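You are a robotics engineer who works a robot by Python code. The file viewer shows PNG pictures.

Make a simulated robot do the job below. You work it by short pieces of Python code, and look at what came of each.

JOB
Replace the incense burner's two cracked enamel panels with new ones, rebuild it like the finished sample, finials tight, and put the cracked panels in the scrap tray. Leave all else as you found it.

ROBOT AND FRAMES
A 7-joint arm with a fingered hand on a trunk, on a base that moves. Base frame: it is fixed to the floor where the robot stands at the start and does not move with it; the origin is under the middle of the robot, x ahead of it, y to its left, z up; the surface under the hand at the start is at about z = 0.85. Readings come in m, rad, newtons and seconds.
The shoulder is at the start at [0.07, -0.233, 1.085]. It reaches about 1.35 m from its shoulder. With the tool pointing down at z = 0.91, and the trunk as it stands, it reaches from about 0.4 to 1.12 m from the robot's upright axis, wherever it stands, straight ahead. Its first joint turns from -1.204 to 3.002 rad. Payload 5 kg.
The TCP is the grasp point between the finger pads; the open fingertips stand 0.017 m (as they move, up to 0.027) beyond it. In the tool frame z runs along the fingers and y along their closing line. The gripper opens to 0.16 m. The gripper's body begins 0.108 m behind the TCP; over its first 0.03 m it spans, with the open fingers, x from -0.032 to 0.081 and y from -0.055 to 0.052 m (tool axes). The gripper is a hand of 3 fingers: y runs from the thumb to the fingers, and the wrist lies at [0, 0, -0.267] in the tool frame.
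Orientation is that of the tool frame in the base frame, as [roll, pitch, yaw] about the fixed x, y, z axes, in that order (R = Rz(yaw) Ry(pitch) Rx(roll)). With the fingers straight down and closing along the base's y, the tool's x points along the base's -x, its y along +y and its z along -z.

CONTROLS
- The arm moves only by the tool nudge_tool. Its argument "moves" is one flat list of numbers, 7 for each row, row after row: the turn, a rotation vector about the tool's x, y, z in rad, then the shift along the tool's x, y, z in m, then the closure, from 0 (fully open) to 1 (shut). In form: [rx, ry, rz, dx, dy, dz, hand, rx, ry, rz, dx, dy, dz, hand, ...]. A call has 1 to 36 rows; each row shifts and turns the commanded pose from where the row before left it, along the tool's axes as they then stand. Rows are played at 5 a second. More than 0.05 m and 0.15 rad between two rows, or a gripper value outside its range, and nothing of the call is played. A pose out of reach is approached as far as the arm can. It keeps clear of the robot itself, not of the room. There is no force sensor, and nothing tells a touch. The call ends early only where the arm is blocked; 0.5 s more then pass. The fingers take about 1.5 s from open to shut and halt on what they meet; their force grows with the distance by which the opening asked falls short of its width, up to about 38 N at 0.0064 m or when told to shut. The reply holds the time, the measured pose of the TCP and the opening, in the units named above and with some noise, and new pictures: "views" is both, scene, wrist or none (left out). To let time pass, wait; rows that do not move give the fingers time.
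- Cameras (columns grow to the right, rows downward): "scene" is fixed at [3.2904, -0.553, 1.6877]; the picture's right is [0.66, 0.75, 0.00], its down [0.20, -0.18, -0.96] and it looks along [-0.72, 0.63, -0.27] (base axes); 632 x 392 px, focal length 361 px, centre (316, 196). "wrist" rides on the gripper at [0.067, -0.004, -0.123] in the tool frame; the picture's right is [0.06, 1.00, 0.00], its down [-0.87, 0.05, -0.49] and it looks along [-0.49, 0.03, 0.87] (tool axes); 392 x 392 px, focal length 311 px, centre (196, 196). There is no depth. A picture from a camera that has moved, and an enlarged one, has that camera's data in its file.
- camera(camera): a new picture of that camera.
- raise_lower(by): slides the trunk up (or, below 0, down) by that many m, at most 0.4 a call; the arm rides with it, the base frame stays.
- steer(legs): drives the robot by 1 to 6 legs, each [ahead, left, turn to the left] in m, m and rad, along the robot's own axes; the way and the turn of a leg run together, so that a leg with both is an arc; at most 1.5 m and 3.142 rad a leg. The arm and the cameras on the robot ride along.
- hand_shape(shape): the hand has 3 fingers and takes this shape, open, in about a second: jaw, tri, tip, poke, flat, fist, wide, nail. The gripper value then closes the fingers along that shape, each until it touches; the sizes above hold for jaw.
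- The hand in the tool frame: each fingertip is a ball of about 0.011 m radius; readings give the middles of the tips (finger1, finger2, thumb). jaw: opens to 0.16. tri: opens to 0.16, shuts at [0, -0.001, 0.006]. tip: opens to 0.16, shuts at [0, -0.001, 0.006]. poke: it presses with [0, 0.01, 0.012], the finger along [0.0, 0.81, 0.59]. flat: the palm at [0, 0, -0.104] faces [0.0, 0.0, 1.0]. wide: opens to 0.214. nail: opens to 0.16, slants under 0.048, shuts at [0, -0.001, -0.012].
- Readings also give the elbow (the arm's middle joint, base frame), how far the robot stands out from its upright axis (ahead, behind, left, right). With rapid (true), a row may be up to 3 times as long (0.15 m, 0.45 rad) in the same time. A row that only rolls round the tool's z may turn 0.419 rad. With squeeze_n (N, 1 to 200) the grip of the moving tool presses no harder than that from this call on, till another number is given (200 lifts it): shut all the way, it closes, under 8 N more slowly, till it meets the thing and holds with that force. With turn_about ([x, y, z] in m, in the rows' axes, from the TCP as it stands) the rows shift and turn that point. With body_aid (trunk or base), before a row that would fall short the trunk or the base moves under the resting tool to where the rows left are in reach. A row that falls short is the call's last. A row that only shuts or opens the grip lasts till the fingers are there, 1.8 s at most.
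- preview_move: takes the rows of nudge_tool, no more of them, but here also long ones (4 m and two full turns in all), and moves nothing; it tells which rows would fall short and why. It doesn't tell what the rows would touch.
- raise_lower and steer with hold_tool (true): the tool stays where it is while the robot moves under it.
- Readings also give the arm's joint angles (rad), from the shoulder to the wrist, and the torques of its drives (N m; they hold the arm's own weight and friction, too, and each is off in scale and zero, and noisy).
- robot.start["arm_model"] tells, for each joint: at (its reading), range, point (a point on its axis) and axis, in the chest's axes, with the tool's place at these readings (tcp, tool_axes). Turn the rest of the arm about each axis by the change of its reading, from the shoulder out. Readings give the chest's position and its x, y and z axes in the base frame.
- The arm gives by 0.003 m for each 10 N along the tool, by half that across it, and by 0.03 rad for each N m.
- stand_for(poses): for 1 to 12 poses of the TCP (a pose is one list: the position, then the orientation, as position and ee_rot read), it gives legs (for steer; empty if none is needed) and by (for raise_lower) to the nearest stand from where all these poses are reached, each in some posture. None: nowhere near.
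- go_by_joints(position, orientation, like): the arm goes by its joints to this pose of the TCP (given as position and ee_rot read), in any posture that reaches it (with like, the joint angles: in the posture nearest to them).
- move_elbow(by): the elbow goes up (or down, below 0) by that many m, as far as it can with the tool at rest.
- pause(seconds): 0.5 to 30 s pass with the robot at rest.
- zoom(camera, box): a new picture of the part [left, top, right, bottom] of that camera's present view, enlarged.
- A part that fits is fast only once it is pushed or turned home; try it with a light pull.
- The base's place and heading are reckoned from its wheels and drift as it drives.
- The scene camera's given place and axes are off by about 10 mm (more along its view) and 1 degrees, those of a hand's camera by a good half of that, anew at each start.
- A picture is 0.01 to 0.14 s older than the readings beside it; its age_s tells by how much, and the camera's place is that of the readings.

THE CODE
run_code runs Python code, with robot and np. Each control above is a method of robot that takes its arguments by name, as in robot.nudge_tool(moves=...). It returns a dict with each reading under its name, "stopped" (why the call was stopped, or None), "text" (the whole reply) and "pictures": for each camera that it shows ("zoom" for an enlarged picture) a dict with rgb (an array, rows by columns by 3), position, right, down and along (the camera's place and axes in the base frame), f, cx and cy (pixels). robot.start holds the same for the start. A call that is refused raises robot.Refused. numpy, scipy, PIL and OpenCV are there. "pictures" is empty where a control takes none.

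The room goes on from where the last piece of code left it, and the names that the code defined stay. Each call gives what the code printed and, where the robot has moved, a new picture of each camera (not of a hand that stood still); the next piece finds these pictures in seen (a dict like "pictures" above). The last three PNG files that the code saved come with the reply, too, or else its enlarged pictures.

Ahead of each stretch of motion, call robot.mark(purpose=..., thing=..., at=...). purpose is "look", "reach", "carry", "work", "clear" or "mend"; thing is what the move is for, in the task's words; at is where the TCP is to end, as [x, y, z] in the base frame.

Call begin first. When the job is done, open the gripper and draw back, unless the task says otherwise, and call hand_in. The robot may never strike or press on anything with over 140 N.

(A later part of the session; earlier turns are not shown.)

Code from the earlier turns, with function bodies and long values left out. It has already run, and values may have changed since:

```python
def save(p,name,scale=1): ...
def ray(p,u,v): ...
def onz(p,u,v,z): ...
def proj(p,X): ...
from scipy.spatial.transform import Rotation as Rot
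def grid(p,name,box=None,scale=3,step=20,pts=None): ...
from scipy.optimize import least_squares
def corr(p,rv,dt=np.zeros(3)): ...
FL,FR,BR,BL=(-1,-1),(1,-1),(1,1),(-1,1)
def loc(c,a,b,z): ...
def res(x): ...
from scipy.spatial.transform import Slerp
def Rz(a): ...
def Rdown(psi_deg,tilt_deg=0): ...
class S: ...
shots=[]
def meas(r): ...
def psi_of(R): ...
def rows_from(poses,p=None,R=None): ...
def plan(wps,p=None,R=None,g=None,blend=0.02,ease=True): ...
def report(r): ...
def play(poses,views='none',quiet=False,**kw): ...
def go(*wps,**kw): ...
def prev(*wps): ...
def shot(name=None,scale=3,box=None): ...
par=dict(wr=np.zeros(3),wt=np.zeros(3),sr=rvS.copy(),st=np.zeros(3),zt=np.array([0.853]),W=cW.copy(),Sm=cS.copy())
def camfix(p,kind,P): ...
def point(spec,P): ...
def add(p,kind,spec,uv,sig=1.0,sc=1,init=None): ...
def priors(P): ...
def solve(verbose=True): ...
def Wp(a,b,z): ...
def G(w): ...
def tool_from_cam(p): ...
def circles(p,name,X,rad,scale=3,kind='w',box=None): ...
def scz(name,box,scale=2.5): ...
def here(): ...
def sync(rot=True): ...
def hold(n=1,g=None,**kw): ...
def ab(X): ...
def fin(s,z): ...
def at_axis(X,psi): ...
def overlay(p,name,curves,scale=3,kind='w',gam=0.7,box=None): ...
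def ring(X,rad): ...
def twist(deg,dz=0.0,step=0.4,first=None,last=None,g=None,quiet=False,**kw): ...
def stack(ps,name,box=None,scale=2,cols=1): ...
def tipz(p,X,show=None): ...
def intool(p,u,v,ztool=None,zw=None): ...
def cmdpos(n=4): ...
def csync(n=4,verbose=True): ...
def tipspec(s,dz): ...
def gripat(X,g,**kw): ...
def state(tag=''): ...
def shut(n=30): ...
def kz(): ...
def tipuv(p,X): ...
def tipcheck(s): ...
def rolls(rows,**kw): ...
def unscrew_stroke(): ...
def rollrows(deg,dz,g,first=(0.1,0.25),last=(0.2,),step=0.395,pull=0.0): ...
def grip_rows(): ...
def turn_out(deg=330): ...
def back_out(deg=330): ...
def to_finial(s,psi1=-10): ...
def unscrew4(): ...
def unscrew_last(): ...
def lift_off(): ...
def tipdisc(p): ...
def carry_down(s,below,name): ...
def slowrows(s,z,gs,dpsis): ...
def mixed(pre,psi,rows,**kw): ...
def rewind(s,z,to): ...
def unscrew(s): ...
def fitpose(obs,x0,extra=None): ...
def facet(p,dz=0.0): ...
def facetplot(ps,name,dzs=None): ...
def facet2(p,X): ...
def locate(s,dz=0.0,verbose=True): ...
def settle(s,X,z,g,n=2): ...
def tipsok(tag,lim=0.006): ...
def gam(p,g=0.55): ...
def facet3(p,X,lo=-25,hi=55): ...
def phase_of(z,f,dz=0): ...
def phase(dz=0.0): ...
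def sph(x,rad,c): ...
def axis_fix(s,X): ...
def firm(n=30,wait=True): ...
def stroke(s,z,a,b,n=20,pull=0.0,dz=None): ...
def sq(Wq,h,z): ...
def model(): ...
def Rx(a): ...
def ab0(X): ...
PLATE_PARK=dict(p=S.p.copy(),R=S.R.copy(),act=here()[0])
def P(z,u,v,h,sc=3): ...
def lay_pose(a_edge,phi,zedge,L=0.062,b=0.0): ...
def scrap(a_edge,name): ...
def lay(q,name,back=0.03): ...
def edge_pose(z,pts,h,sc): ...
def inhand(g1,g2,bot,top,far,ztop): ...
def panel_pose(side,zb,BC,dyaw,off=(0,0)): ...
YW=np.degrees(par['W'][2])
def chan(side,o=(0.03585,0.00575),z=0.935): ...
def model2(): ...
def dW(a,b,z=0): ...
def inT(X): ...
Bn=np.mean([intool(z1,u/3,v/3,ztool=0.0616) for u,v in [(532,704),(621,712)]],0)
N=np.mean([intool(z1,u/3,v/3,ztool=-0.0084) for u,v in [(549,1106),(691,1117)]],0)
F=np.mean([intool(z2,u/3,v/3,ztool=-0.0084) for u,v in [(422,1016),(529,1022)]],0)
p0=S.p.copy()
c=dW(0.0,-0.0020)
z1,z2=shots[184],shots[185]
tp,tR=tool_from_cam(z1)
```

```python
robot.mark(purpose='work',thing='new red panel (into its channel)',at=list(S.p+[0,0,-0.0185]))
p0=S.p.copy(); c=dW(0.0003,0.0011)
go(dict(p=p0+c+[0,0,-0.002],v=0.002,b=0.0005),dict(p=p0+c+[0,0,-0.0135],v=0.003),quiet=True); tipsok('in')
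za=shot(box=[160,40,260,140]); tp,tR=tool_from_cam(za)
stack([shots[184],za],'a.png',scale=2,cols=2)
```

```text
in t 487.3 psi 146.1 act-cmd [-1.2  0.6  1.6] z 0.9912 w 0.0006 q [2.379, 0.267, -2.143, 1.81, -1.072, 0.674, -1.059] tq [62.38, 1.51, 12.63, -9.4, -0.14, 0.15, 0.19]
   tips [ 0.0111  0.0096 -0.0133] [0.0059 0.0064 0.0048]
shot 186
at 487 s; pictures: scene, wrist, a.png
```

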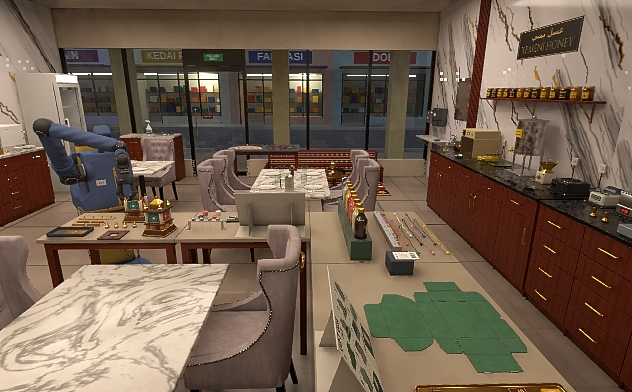

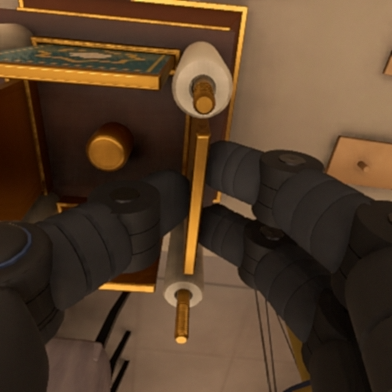

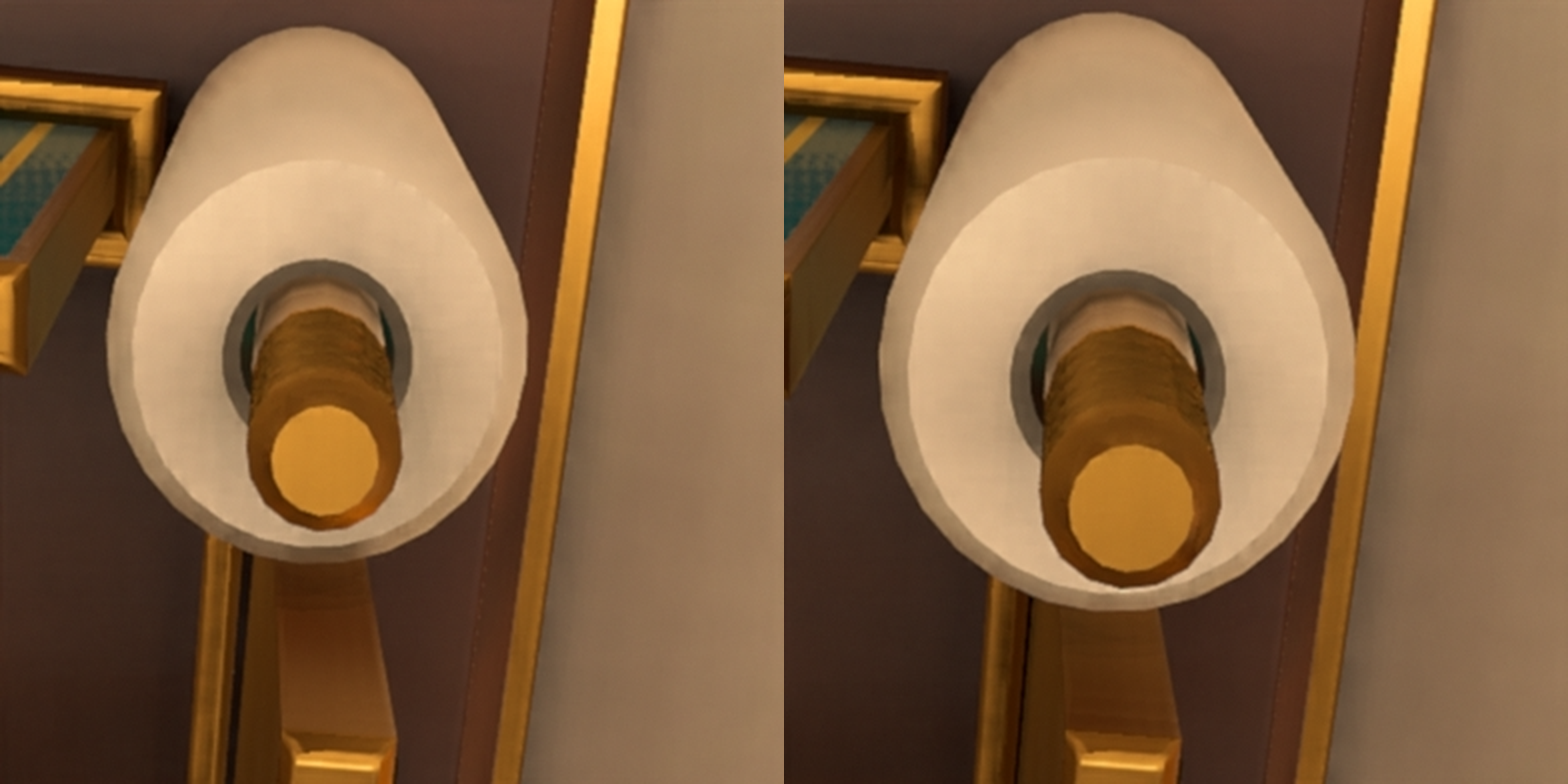

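```python
go(dict(p=S.p+dW(0.0006,0)+[0,0,-0.0045],v=0.002),quiet=True); tipsok('seated')
robot.mark(purpose='clear',thing='new red panel',at=list(S.p+[0,0,0.04]))
play([(S.p+[0,0,0.001],S.R,G(0.010)),(S.p+[0,0,0.001],S.R,G(0.026))],quiet=True); csync(2)
za=shot()
p0=S.p.copy(); R=Rdown(YW+90)
robot.mark(purpose='mend',thing='whole red panel (stand it upright)',at=list(Wp(0.0465,0,0.991)))
go(dict(p=[p0[0],p0[1],1.032],v=0.016,b=0.008),dict(p=Wp(0.0425,0,1.032),R=R,v=0.028,b=0.008),dict(p=Wp(0.0425,0,1.005),v=0.014,b=0.004),dict(p=Wp(0.0440,0,0.991),v=0.008),quiet=True); S.psi=round(YW+90,2); tipsok('at')
zb=shot(); stack([za,zb],'a.png',scale=2,cols=2)
```

```text
seated t 488.8 psi 146.1 act-cmd [-1.5  1.   1.6] z 0.9867 w 0.0007 q [2.374, 0.267, -2.143, 1.81, -1.07, 0.667, -1.056] tq [59.46, 0.08, 12.25, -8.34, -0.09, 0.47, 0.2]
   tips [ 0.0111  0.0084 -0.0133] [0.0059 0.0055 0.0048]
csync [-0.3 -0.1  0.7] [-0.05  0.01 -0.02] actual-cmd [-0.9  0.8 -0.4]
shot 187
at t 492.5 psi 144.39 act-cmd [-0.9  0.3 -0.2] z 0.9908 w 0.0258 q [2.321, 0.115, -2.142, 1.597, -1.091, 0.728, -1.082] tq [67.4, 6.98, 12.23, -9.92, -0.19, 0.1, 0.26]
   tips [ 0.0233  0.0232 -0.0253] [0.0062 0.0065 0.0047]
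shot 188
at 493 s; pictures: scene, wrist, a.png
```

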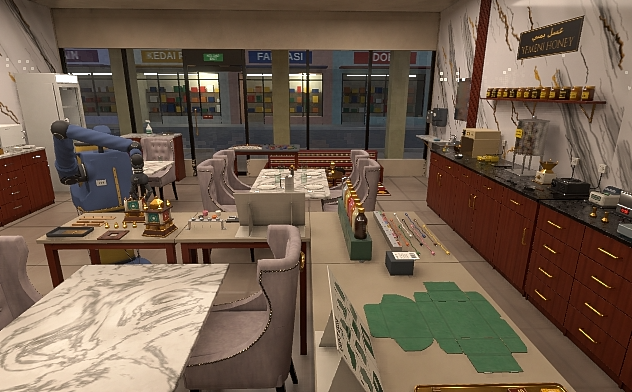

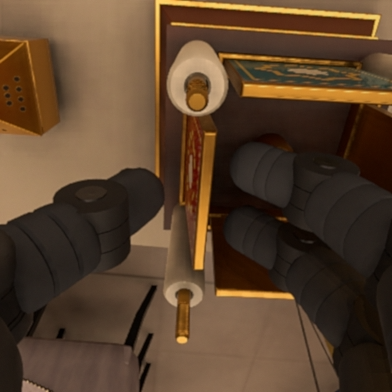

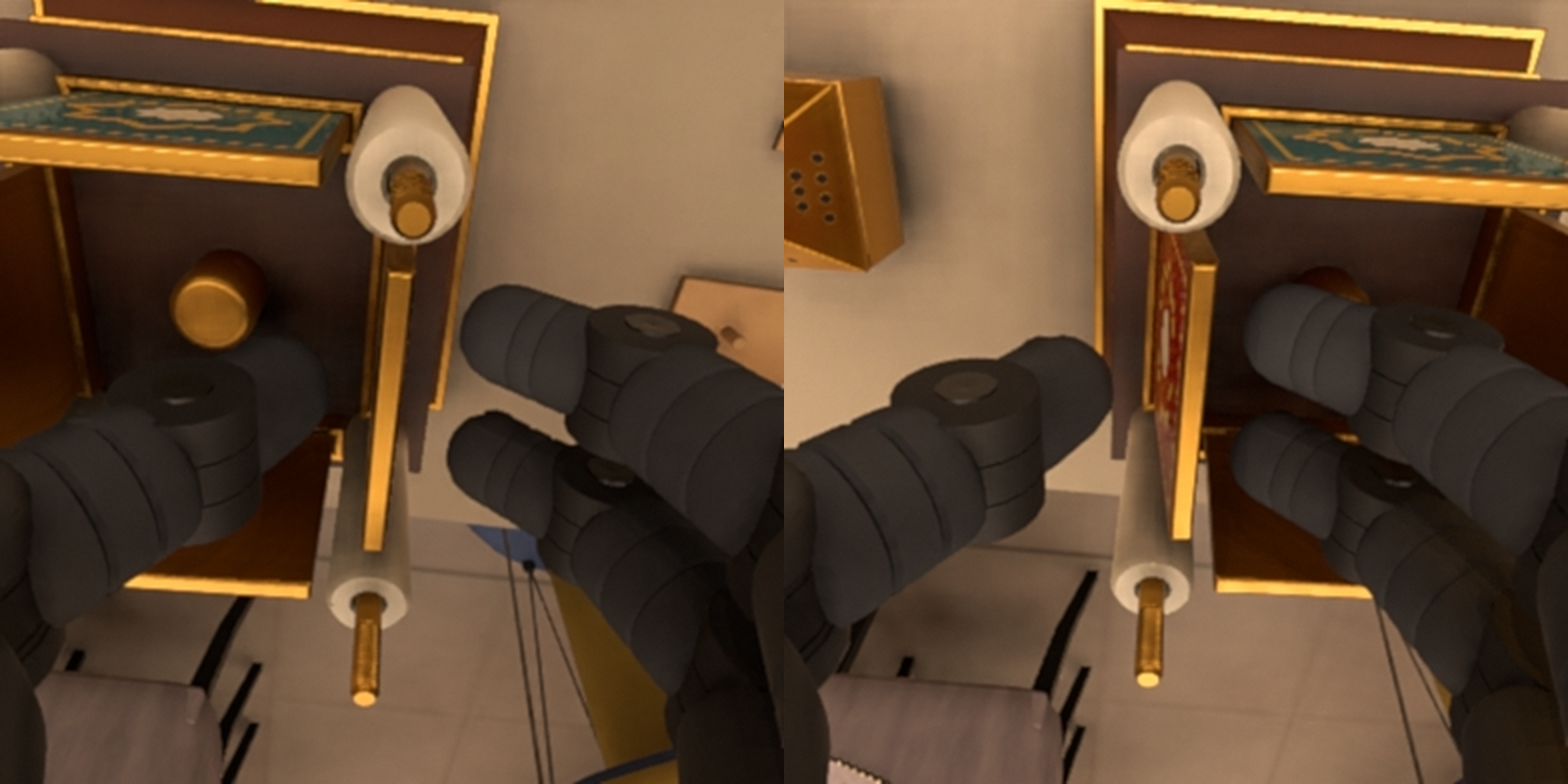

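```python
z=shots[188]; tp,tR=tool_from_cam(z)
st=P(z,395,203,1.0215,sc=2); rim=P(z,362,300,0.935,sc=2); gc=ab(tp+tR@[0,-0.0005,0])*1000
print(st,rim,gc); e=((st[0]+0.3+rim[0]-5.7)/2-gc[0])/1000; print('shift',e)
p1=S.p+dW(e,0)
play([(p1,S.R,G(0.016)),(p1,S.R,G(0.008)),(p1,S.R,G(0.005))],quiet=True,squeeze_n=8); tipsok('closed')
za=shot()
play([(p1,S.R,G(0.012)),(p1,S.R,G(0.026))],quiet=True)
zb=shot(); stack([za,zb],'a.png',scale=2,cols=2)
```

```text
[  46.6  -47.  1021.5] [ 5.27e+01 -4.00e-01  9.35e+02] [4.42692590e+01 8.90576511e-01 9.90795078e+02]
shift 0.0026807409721556043
closed t 494.6 psi 144.39 act-cmd [-1.3  1.  -0.5] z 0.9905 w 0.0077 q [2.32, 0.112, -2.142, 1.592, -1.091, 0.73, -1.082] tq [66.18, 6.77, 11.48, -10.01, -0.15, 0.23, 0.18]
   tips [ 0.0125  0.012  -0.0121] [0.0042 0.0054 0.0032]
shot 189
shot 190
at 496 s; pictures: scene, wrist, a.png
```

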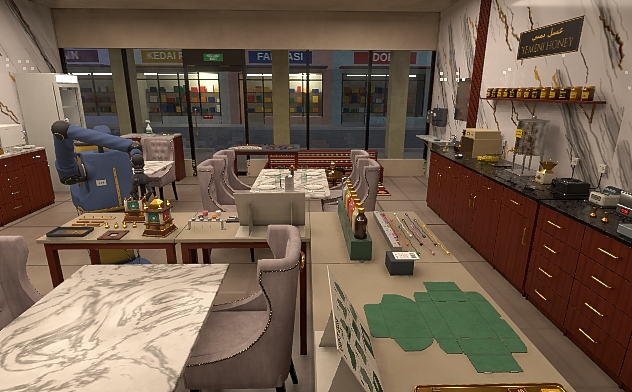

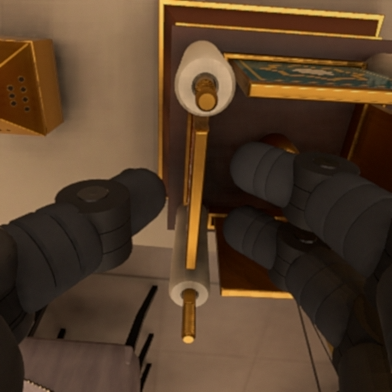

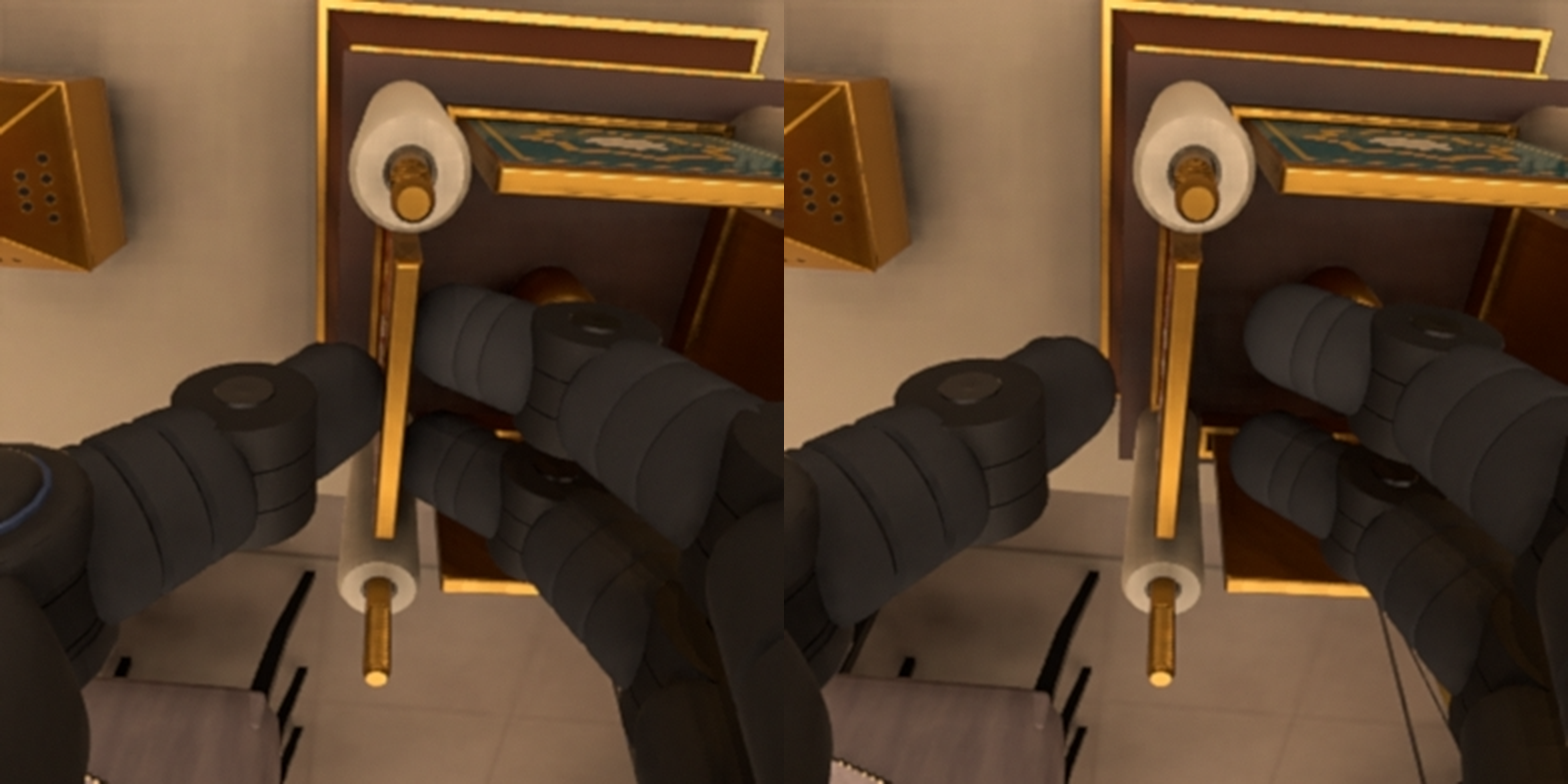

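```python
p0=S.p.copy(); PK=PLATE_PARK['p'].copy(); RK=PLATE_PARK['R']
robot.mark(purpose='reach',thing='top plate',at=list(PK))
go(dict(p=[p0[0],p0[1],1.045],v=0.02,b=0.008),dict(p=Wp(0.02,-0.02,1.07),v=0.025),quiet=True)
pv=shot('a.png',scale=2.5); p3=scz('b.png',[122,184,154,216],scale=2.2)
```

```text
shot 191
at 498 s; pictures: scene, wrist, a.png, b.png
```

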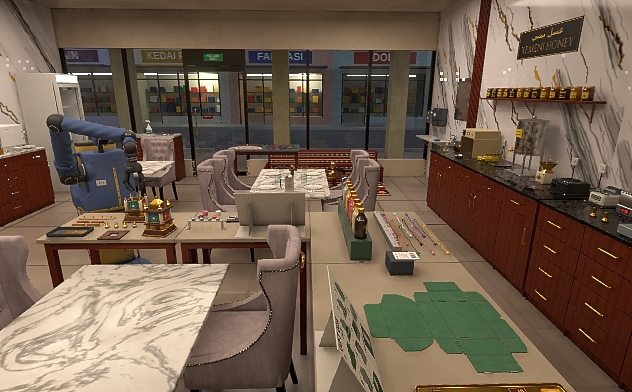

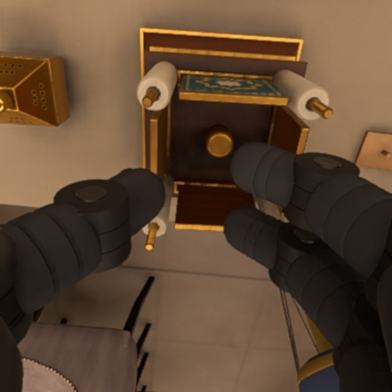

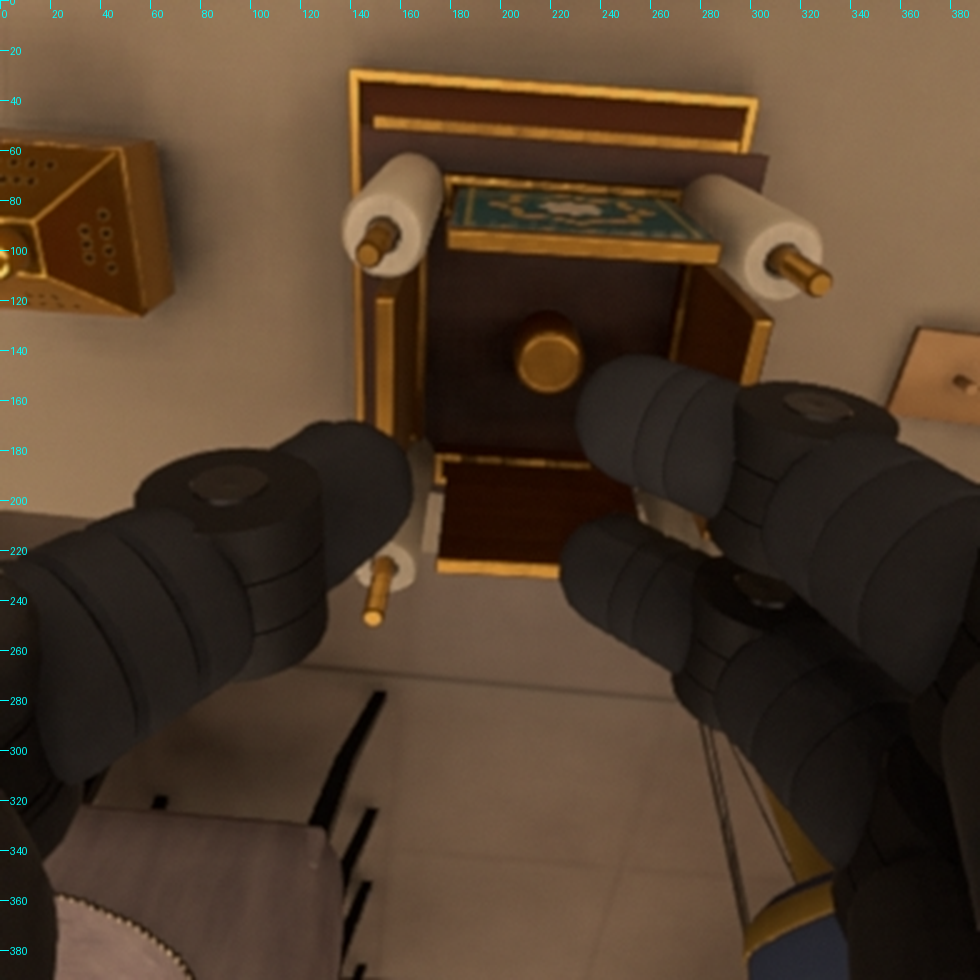

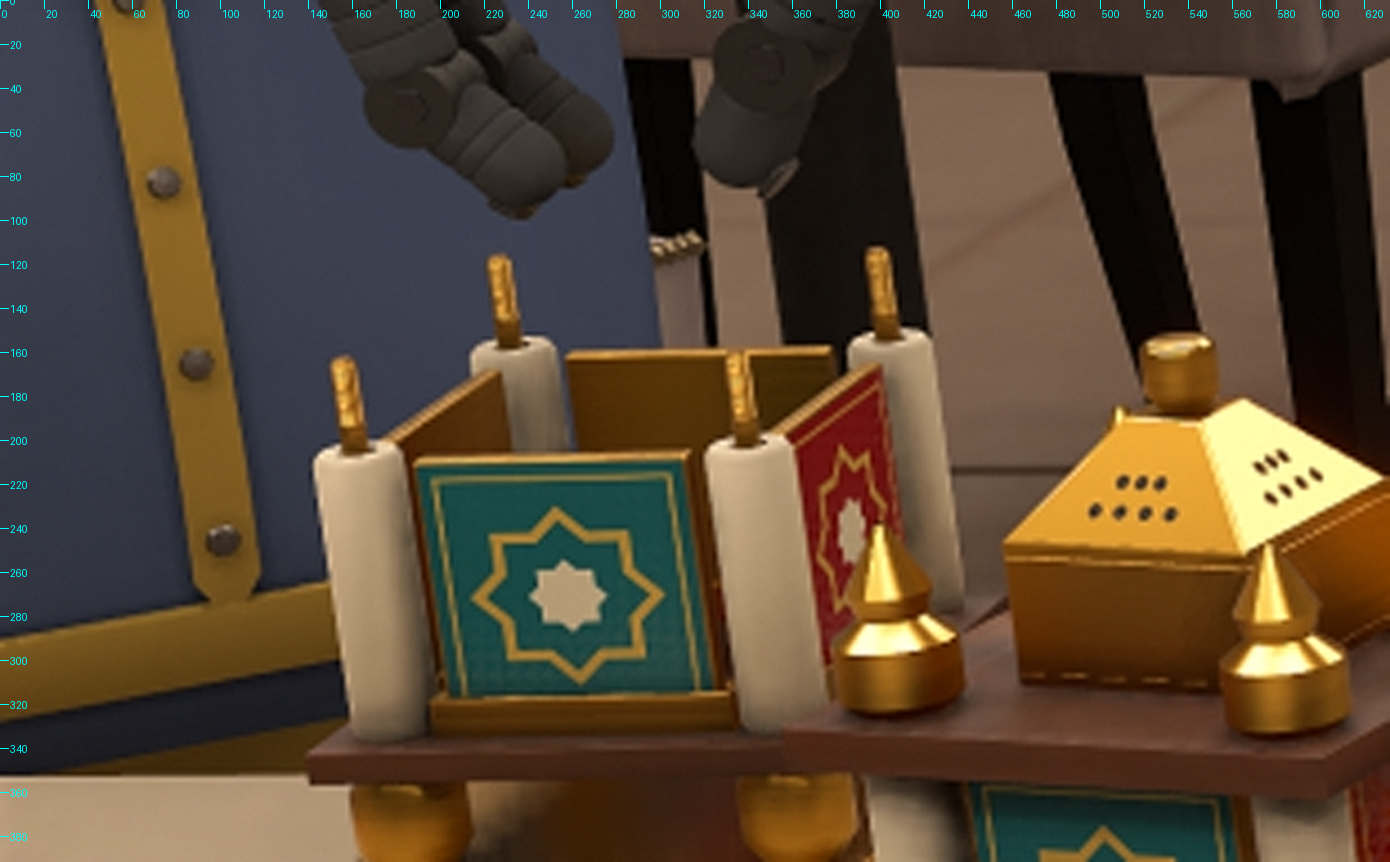

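```python
xs=fitpose([(shots[191],'w','stud',c,uv,2.5,1) for c,uv in zip([FR,FL,BR],[(370,255),(818,284),(373,617)])],par['W'].copy())
print(xs[:3]-par['W'])
p0=S.p.copy()
wps=[dict(p=[*(p0+(PK-p0)*0.6)[:2],1.05],R=Rdown(75),g=G(0.11),v=0.035,w=0.14,b=0.06),dict(p=PK+[0,0,0.085],R=RK,g=G(0.148),v=0.035,w=0.14,b=0.025),dict(p=PK+[0,0,0.03],v=0.025)]
ps=plan(wps)
pts=[(0.03,0.1,0.025),(-0.03,0.1,0.025),(0,-0.1,0.025)]
print(min((p_+R_@np.array(x)*1)[2] if 0 else (p_+R_@np.array(x))[2] for p_,R_,g_ in ps for x in pts if np.abs(ab(p_+R_@np.array(x))[:2]).max()<0.075))
print('sample dist',min(np.linalg.norm((p_+R_@np.array(x))[:2]-par['Sm'][:2]) for p_,R_,g_ in ps for x in pts))
```

```text
[0.7438 0.0385] yaw 54.39 [] res [-0.9 -0.1  1.   0.2 -0.2  0.3]
[ 9.83865605e-06 -4.42673494e-04 -1.43136754e-04]
1.0209783328602258
sample dist 0.16804431885616997
at 498 s; pictures: none, as the robot has not moved
```

```python
wps[0]['p'][2]=1.078
ps=plan(wps)
lo=min((p_+R_@np.array(x))[2] for p_,R_,g_ in ps for x in pts if np.abs(ab(p_+R_@np.array(x))[:2]).max()<0.075); print(lo); assert lo>1.035
play(ps); S.psi=51.0; csync(3); tipsok('over plate')
p=shot('a.png',scale=2.5)
```

```text
1.0427895981138888
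t 501.6 stopped None pos [ 0.9614 -0.1598  0.8924] err mm [ 0.8 -1.9 -0.8] roterr [0.   0.27 0.2 ] psi 51.2 w 0.148 q [2.061, 0.244, -2.293, 1.136, -1.239, 0.728, -0.066]
csync [ 0.1  0.  -0. ] [ 0.01 -0.    0.02] actual-cmd [-0.5  1.1 -1.5]
over plate t 501.6 psi 51.0 act-cmd [-0.5  1.1 -1.5] z 0.8917 w 0.148 q [2.061, 0.244, -2.293, 1.136, -1.239, 0.728, -0.066] tq [82.52, -1.83, 11.47, -8.98, -0.12, 0.23, 0.24]
   tips [ 0.0856  0.0843 -0.0862] [0.0058 0.006  0.005 ]
shot 192
at 502 s; pictures: scene, wrist, a.png
```

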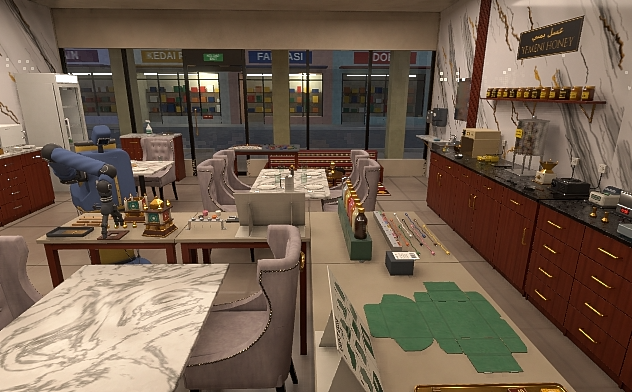

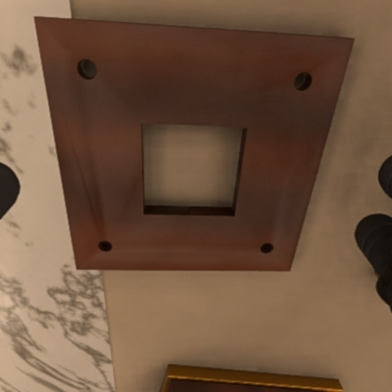

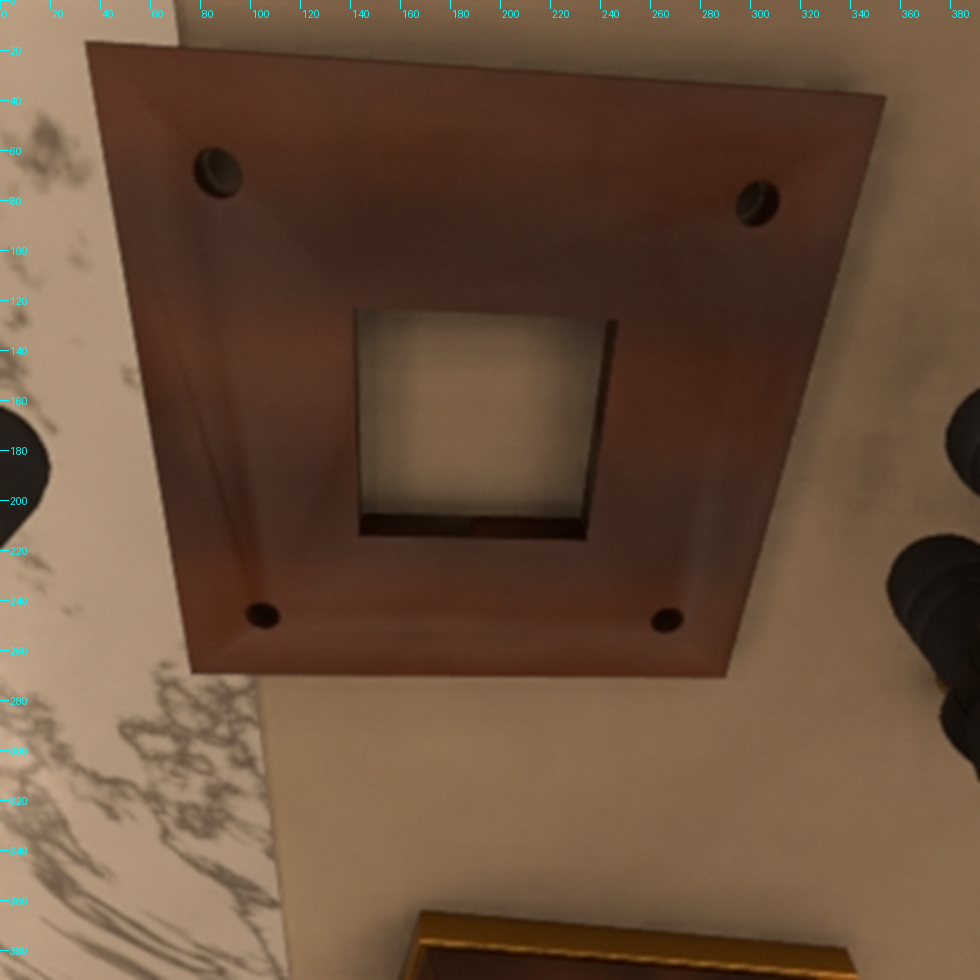

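```python
c=camfix(shots[192],'w',par); Q=[onz(c,u/2.5,v/2.5,0.8607) for u,v in [(86,41),(886,96),(726,677),(191,673)]]
Cq=np.mean(Q,0); d=Q[3]-Q[0]+Q[2]-Q[1]; print(Cq,PK,np.degrees(np.arctan2(d[1],d[0])),[np.linalg.norm(Q[i]-Q[i-1]).round(4) for i in range(4)])
T=np.array([Cq[0],Cq[1],0.8622])+RK@[0,0.001,0]; T[2]=0.8622
go(dict(p=T+[0,0,0.008],v=0.011,g=G(0.138),b=0.003),dict(p=T,v=0.003),quiet=True); tipsok('down')
hold(1,g=G(0.116),squeeze_n=14,quiet=True); S.last=robot.pause(seconds=0.5); tipsok('grip')
p1=robot.zoom(camera='scene',box=[92,208,140,244])['pictures']['zoom']; pa=shot()
robot.mark(purpose='carry',thing='top plate',at=list(Wp(0,0,1.010)))
go(dict(p=S.p+[0,0,0.009],v=0.003),quiet=True); tipsok('lift')
p2=robot.zoom(camera='scene',box=[92,208,140,244])['pictures']['zoom']; pb=shot()
stack([p1,p2],'a.png',scale=1.8); stack([pa,pb],'b.png',scale=2,cols=2)
```

```text
[ 0.96110729 -0.15613834  0.8607    ] [ 0.96061985 -0.15793195  0.8632    ] 51.14006981148885 [np.float64(0.1286), np.float64(0.1287), np.float64(0.1289), np.float64(0.1291)]
down t 503.2 psi 51.0 act-cmd [-0.6  1.4  1.4] z 0.8636 w 0.1376 q [2.03, 0.255, -2.278, 1.15, -1.218, 0.693, -0.045] tq [79.72, -2.92, 10.7, -8.64, -0.21, 0.01, 0.22]
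   tips [ 0.0772  0.0755 -0.0734] [0.0082 0.0069 0.0071]
grip t 505.0 psi 51.0 act-cmd [-0.7  1.4  1.4] z 0.8636 w 0.1221 q [2.028, 0.253, -2.278, 1.15, -1.218, 0.695, -0.045] tq [79.69, -2.27, 10.44, -8.56, -0.21, -0.21, 0.23]
   tips [ 0.0712  0.071  -0.0743] [0.0063 0.0063 0.0046]
shot 193
lift t 506.1 psi 51.0 act-cmd [ 0.3  1.6 -0.2] z 0.871 w 0.1219 q [2.046, 0.248, -2.293, 1.154, -1.21, 0.709, -0.038] tq [83.59, -2.85, 11.67, -9.18, -0.25, 0.41, 0.16]
   tips [ 0.0712  0.071  -0.0742] [0.0063 0.0063 0.0054]
shot 194
at 506 s; pictures: scene, wrist, a.png, b.png
```

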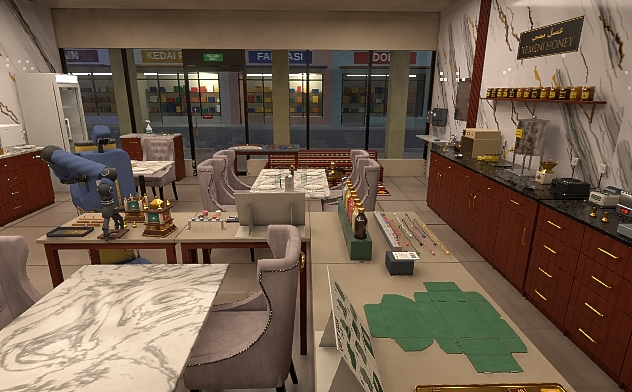

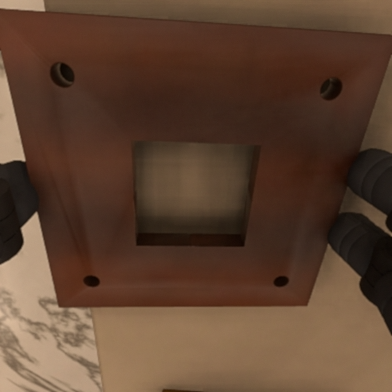

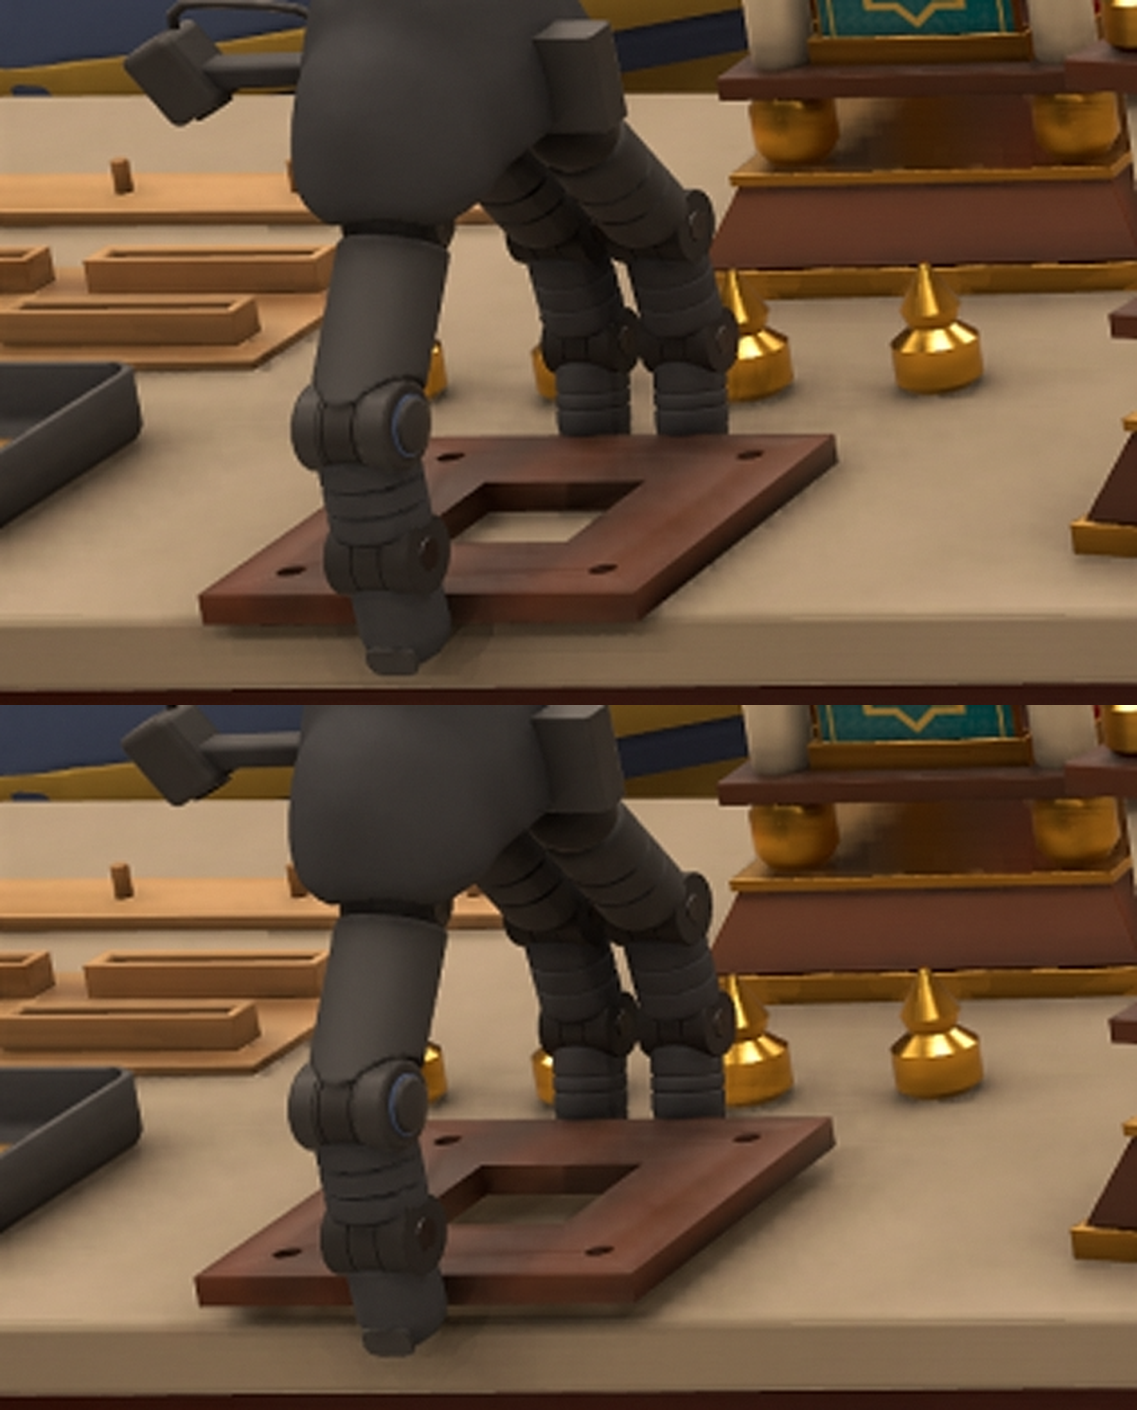

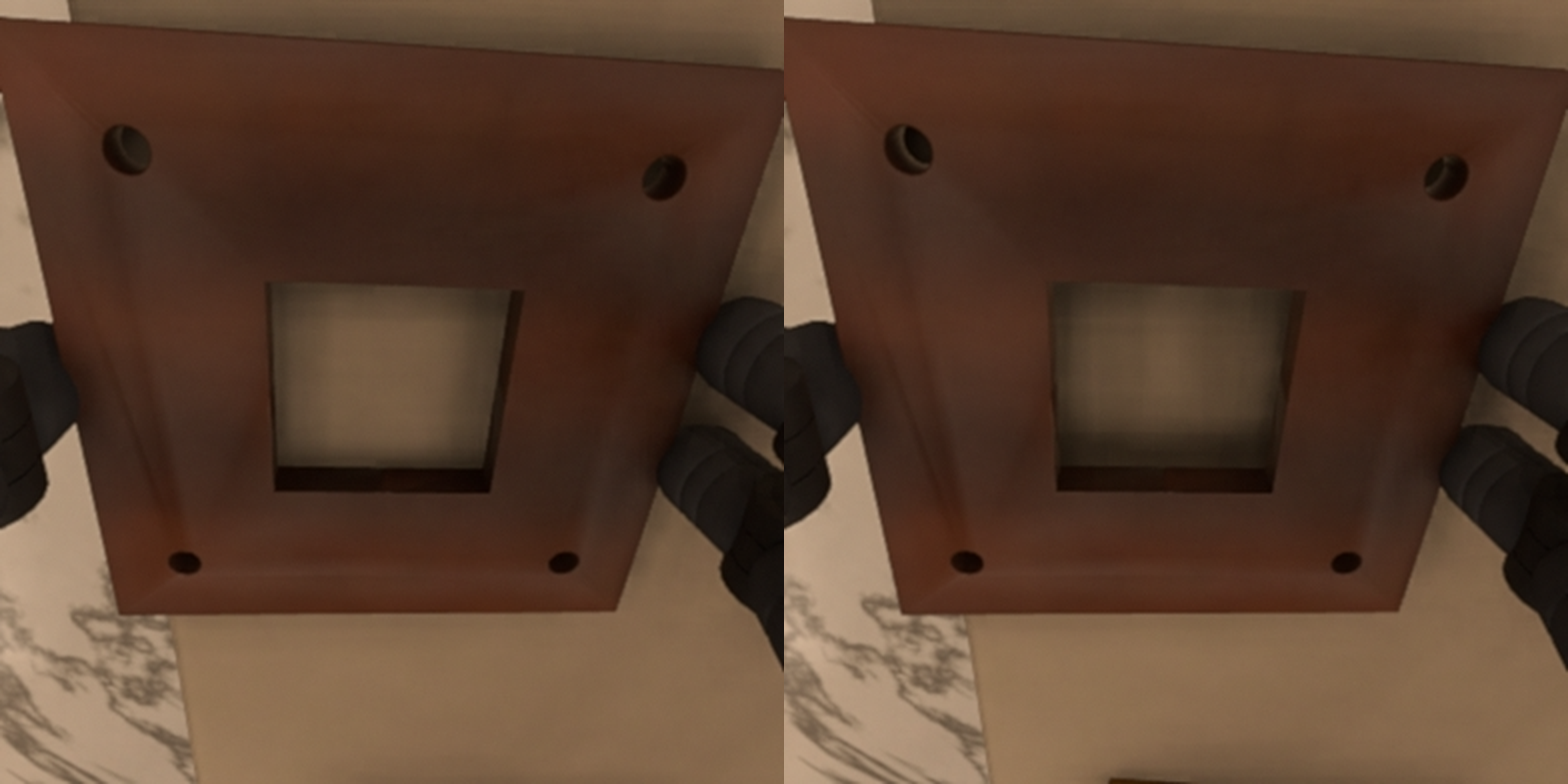

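```python
def plate_inhand(z,obs,sc):
    c=camfix(z,'w',par); tp,tR=tool_from_cam(z)
    def f(x):
        Rm=Rot.from_rotvec(x[3:]).as_matrix(); r=[]
        for (px,py),uv in obs: r+=list(proj(c,tp+tR@(x[:3]+Rm@[px,py,0]))[0]-np.array(uv)/sc)
        return np.array(r)
    o=least_squares(f,[0,0,0.003,0.05,0,0],x_scale=0.001); print('centre',(o.x[:3]*1000).round(2),'rot deg',np.degrees(o.x[3:]).round(2),'res',o.fun.round(1))
    return o.x[:3],Rot.from_rotvec(o.x[3:]).as_matrix()
h=0.0462; k=0.0245; e_=0.0639
obs=[((h,-h),(125,149)),((h,h),(662,178)),((-h,-h),(183,562)),((-h,h),(562,563)),((k,-k),(263,282)),((k,k),(523,291)),((-k,k),(489,492)),((-k,-k),(273,491)),((-e_,-e_),(118,614)),((-e_,e_),(614,611))]
PC,PR=plate_inhand(shots[194],obs,2)
def plate_pose(ztop,off=(0,0),dyaw=0):
    R=Rdown(YW+90+dyaw)@PR.T
    return dict(p=Wp(off[0],off[1],ztop)-R@PC,R=R)
q=plate_pose(1.0072); print(q['p'],np.degrees(Rot.from_matrix(Rdown(YW+90).T@q['R']).as_rotvec()))
```

```text
centre [ 1.12 -1.09  1.09] rot deg [ 3.68 -0.06 -0.02] res [-0.1  0.5  0.3  0.1  0.2  0.1 -0.  -0.3  0.2 -0.6 -0.1 -0.4 -0.4  0.4
 -0.2 -0.2  0.1  0.2 -0.   0.2]
[0.74228241 0.0387431  1.00835611] [-3.67895861  0.06177847  0.02141604]
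at 506 s; pictures: none, as the robot has not moved
```

```python
csync(2)
q=plate_pose(1.0360); p0=S.p.copy(); sl=Slerp([0,1],Rot.from_matrix(np.array([S.R,q['R']])))
wps=[dict(p=p0+[0,0,0.06],v=0.02,b=0.01),dict(p=[*(p0+(q['p']-p0)*0.25)[:2],1.065],R=sl(0.35).as_matrix(),v=0.03,w=0.12,b=0.04),dict(p=[*q['p'][:2],1.066],R=q['R'],v=0.028,w=0.12,b=0.014),dict(p=q['p']+[0,0,0.008],v=0.012),dict(p=q['p'],v=0.005)]
ps=plan(wps)
cor=[PC+PR@[sx*0.064,sy*0.064,0.0092] for sx in (-1,0,1) for sy in (-1,0,1)]+[np.array([0,-0.085,0.018])]
lo=min((p_+R_@x)[2] for p_,R_,g_ in ps[:-4] for x in cor if np.abs(ab(p_+R_@x)[:2]).max()<0.07); ds=min(np.linalg.norm((p_+R_@x)[:2]-par['Sm'][:2]) for p_,R_,g_ in ps for x in cor); print(lo,ds,len(ps)); assert lo>1.03 and ds>0.125
play(ps); S.psi=round(YW+90,2); tipsok('above')
p=shot(); overlay(p,'a.png',model2()+[ring(Wp(0,0,0.94),0.0115)],scale=3,gam=0.7)
p3=robot.zoom(camera='scene',box=[118,180,154,204])['pictures']['zoom']; grid(p3,'b.png',scale=2.2)
```

```text
csync [-0.1  0.1  0.5] [ 0.   -0.01  0.01] actual-cmd [ 0.4  1.5 -0.7]
1.0533238694937483 0.16515706921662837 22
t 510.8 stopped None pos [0.743  0.039  1.0363] err mm [ 0.7  0.3 -0.9] roterr [ 0.04  0.19 -0.07] psi 144.3 w 0.1216 q [2.436, 0.113, -2.215, 1.63, -1.087, 0.857, -1.11]
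above t 510.8 psi 144.39 act-cmd [-0.7  0.6 -0.5] z 1.0367 w 0.1216 q [2.436, 0.113, -2.215, 1.63, -1.087, 0.857, -1.11] tq [62.9, 7.67, 10.5, -10.85, -0.28, 0.16, 0.25]
   tips [ 0.0712  0.071  -0.0742] [0.0063 0.0063 0.0054]
shot 195
at 511 s; pictures: scene, wrist, a.png, b.png
```

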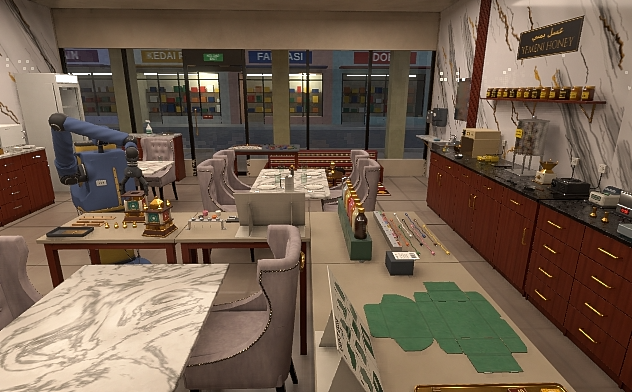

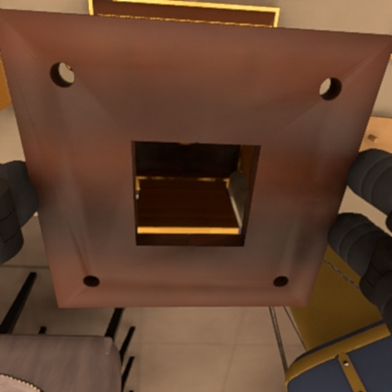

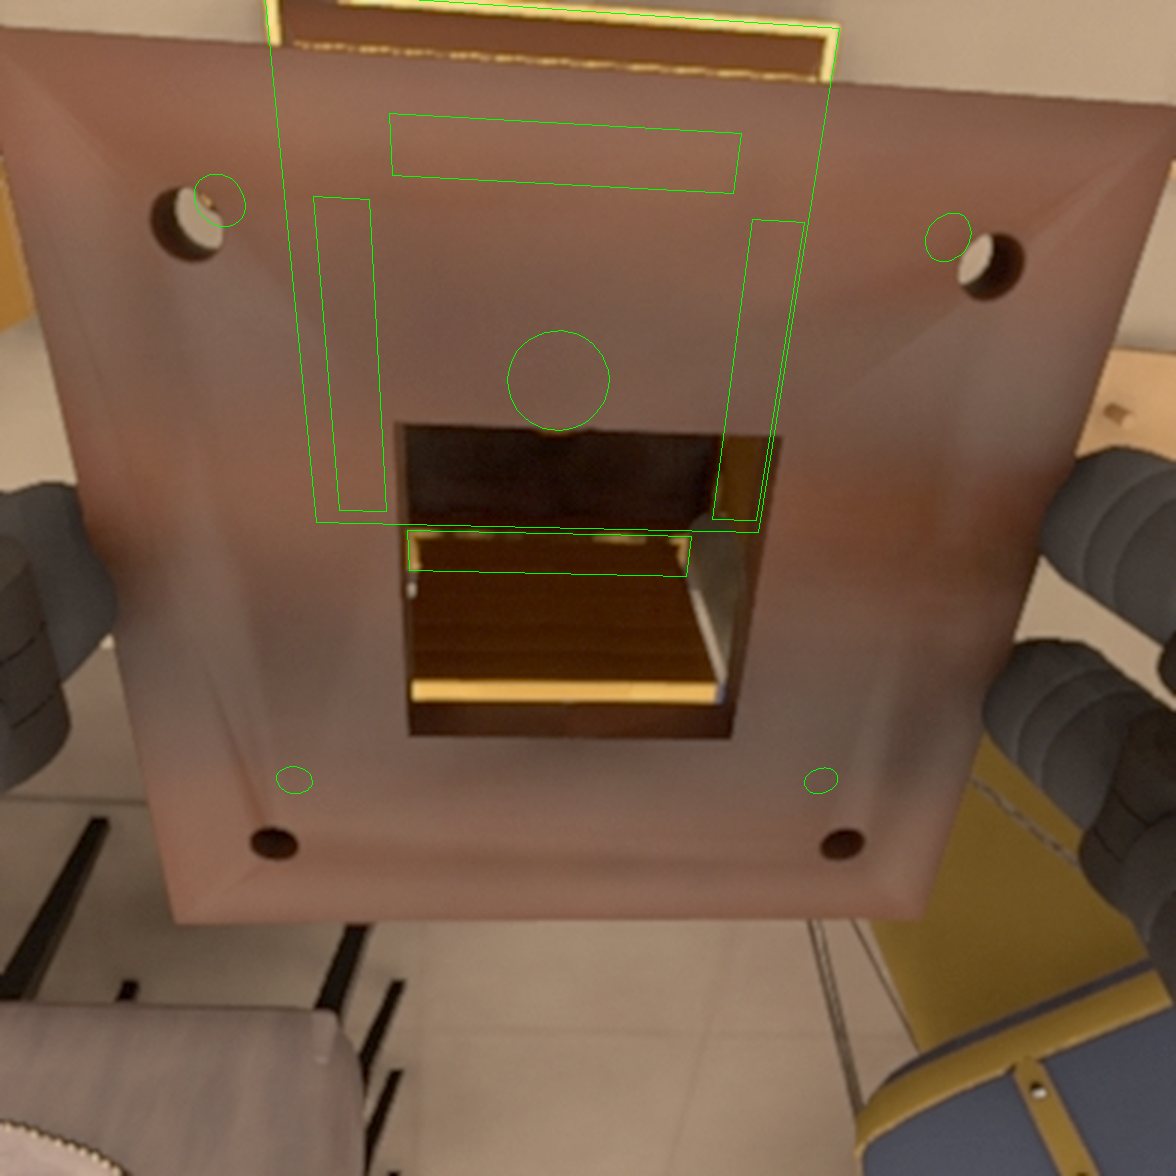

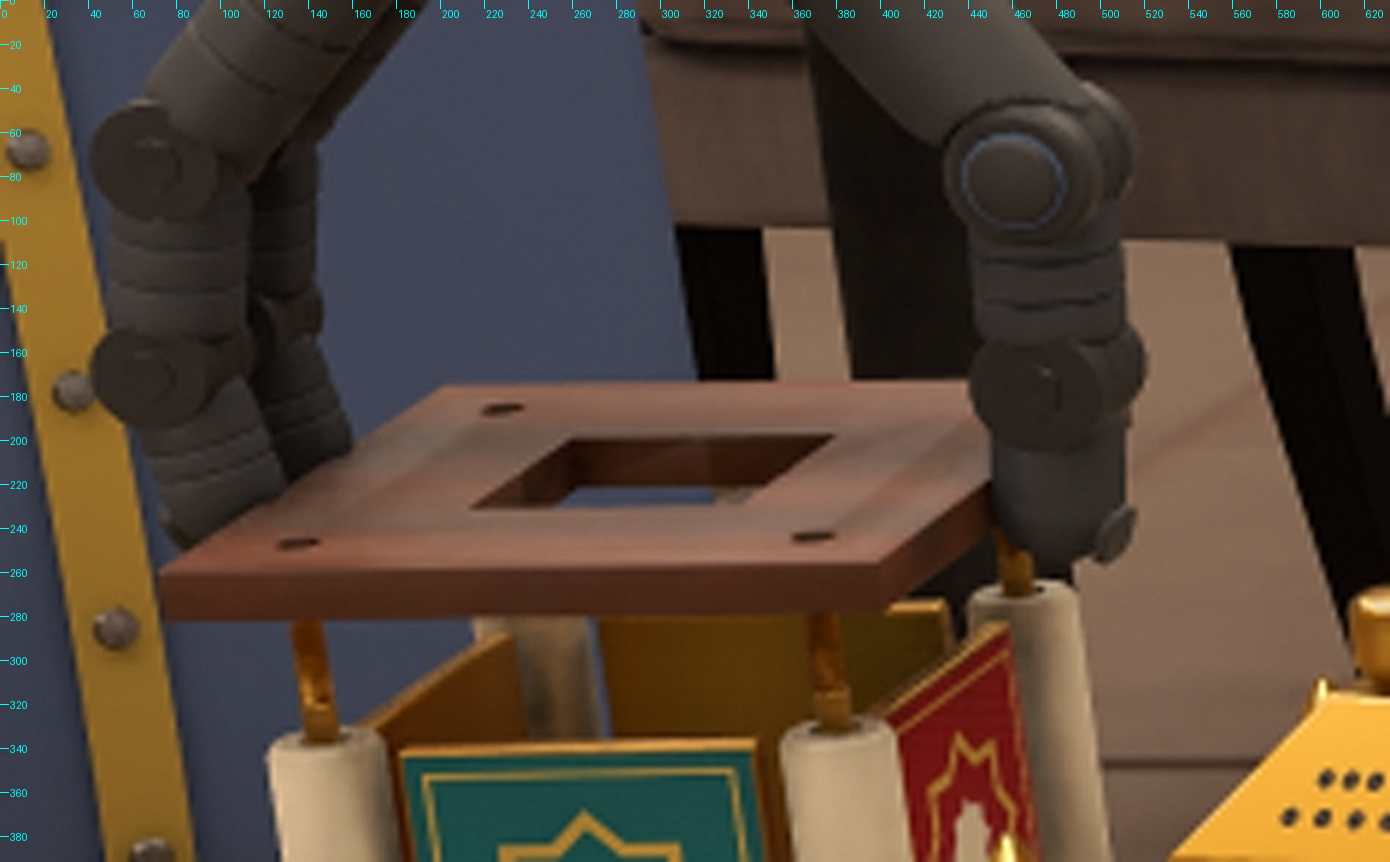

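```python
z=shots[195]; tp,tR=tool_from_cam(z)
obs=[((h,-h),(186,223)),((h,h),(992,266)),((-h,-h),(274,843)),((-h,h),(842,844)),((k,-k),(395,422)),((k,k),(783,436)),((-k,k),(733,738)),((-k,-k),(410,736)),((-e_,-e_),(176,922)),((-e_,e_),(921,917))]
PC,PR=plate_inhand(z,obs,3)
for sx,sy in [(1,-1),(1,1),(-1,-1),(-1,1)]: print((ab(tp+tR@(PC+PR@[sx*h,sy*h,0.0092]))*1000).round(1))
print('base corner',P(z,839,26,0.8613),'chan',P(z,690,537,0.935),P(z,409,532,0.935))
za=shot(box=[42,55,92,105]); zb=shot(box=[300,62,350,112])
def holes_model(z):
    tp,tR=tool_from_cam(z); return [[tp+tR@(PC+PR@[sx*h+0.004*np.cos(t),sy*h+0.004*np.sin(t),d]) for t in np.linspace(0,6.3,30)] for sx,sy in [(1,-1),(1,1)] for d in (0,0.0092)]
overlay(za,'a.png',model2()+holes_model(za),scale=2,gam=0.7); overlay(zb,'b.png',model2()+holes_model(zb),scale=2,gam=0.7)
```

```text
centre [ 1.18 -1.17  1.12] rot deg [ 3.73 -0.18 -0.04] res [ 0.2  0.5  0.3  0.2  0.1  0.2  0.2 -0.2 -0.2 -0.5  0.2 -0.5 -0.4  0.3
 -0.6 -0.   0.1  0.1 -0.1 -0. ]
[  46.2  -45.4 1025.9]
[ -46.2  -45.1 1026.1]
[  46.4   47.  1026.4]
[ -46.    47.3 1026.6]
base corner [-74.5 -75.5 861.3] chan [-35.5  40.8 935. ] [ 35.5  41.2 935. ]
shot 196
shot 197
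at 511 s; pictures: a.png, b.png
```

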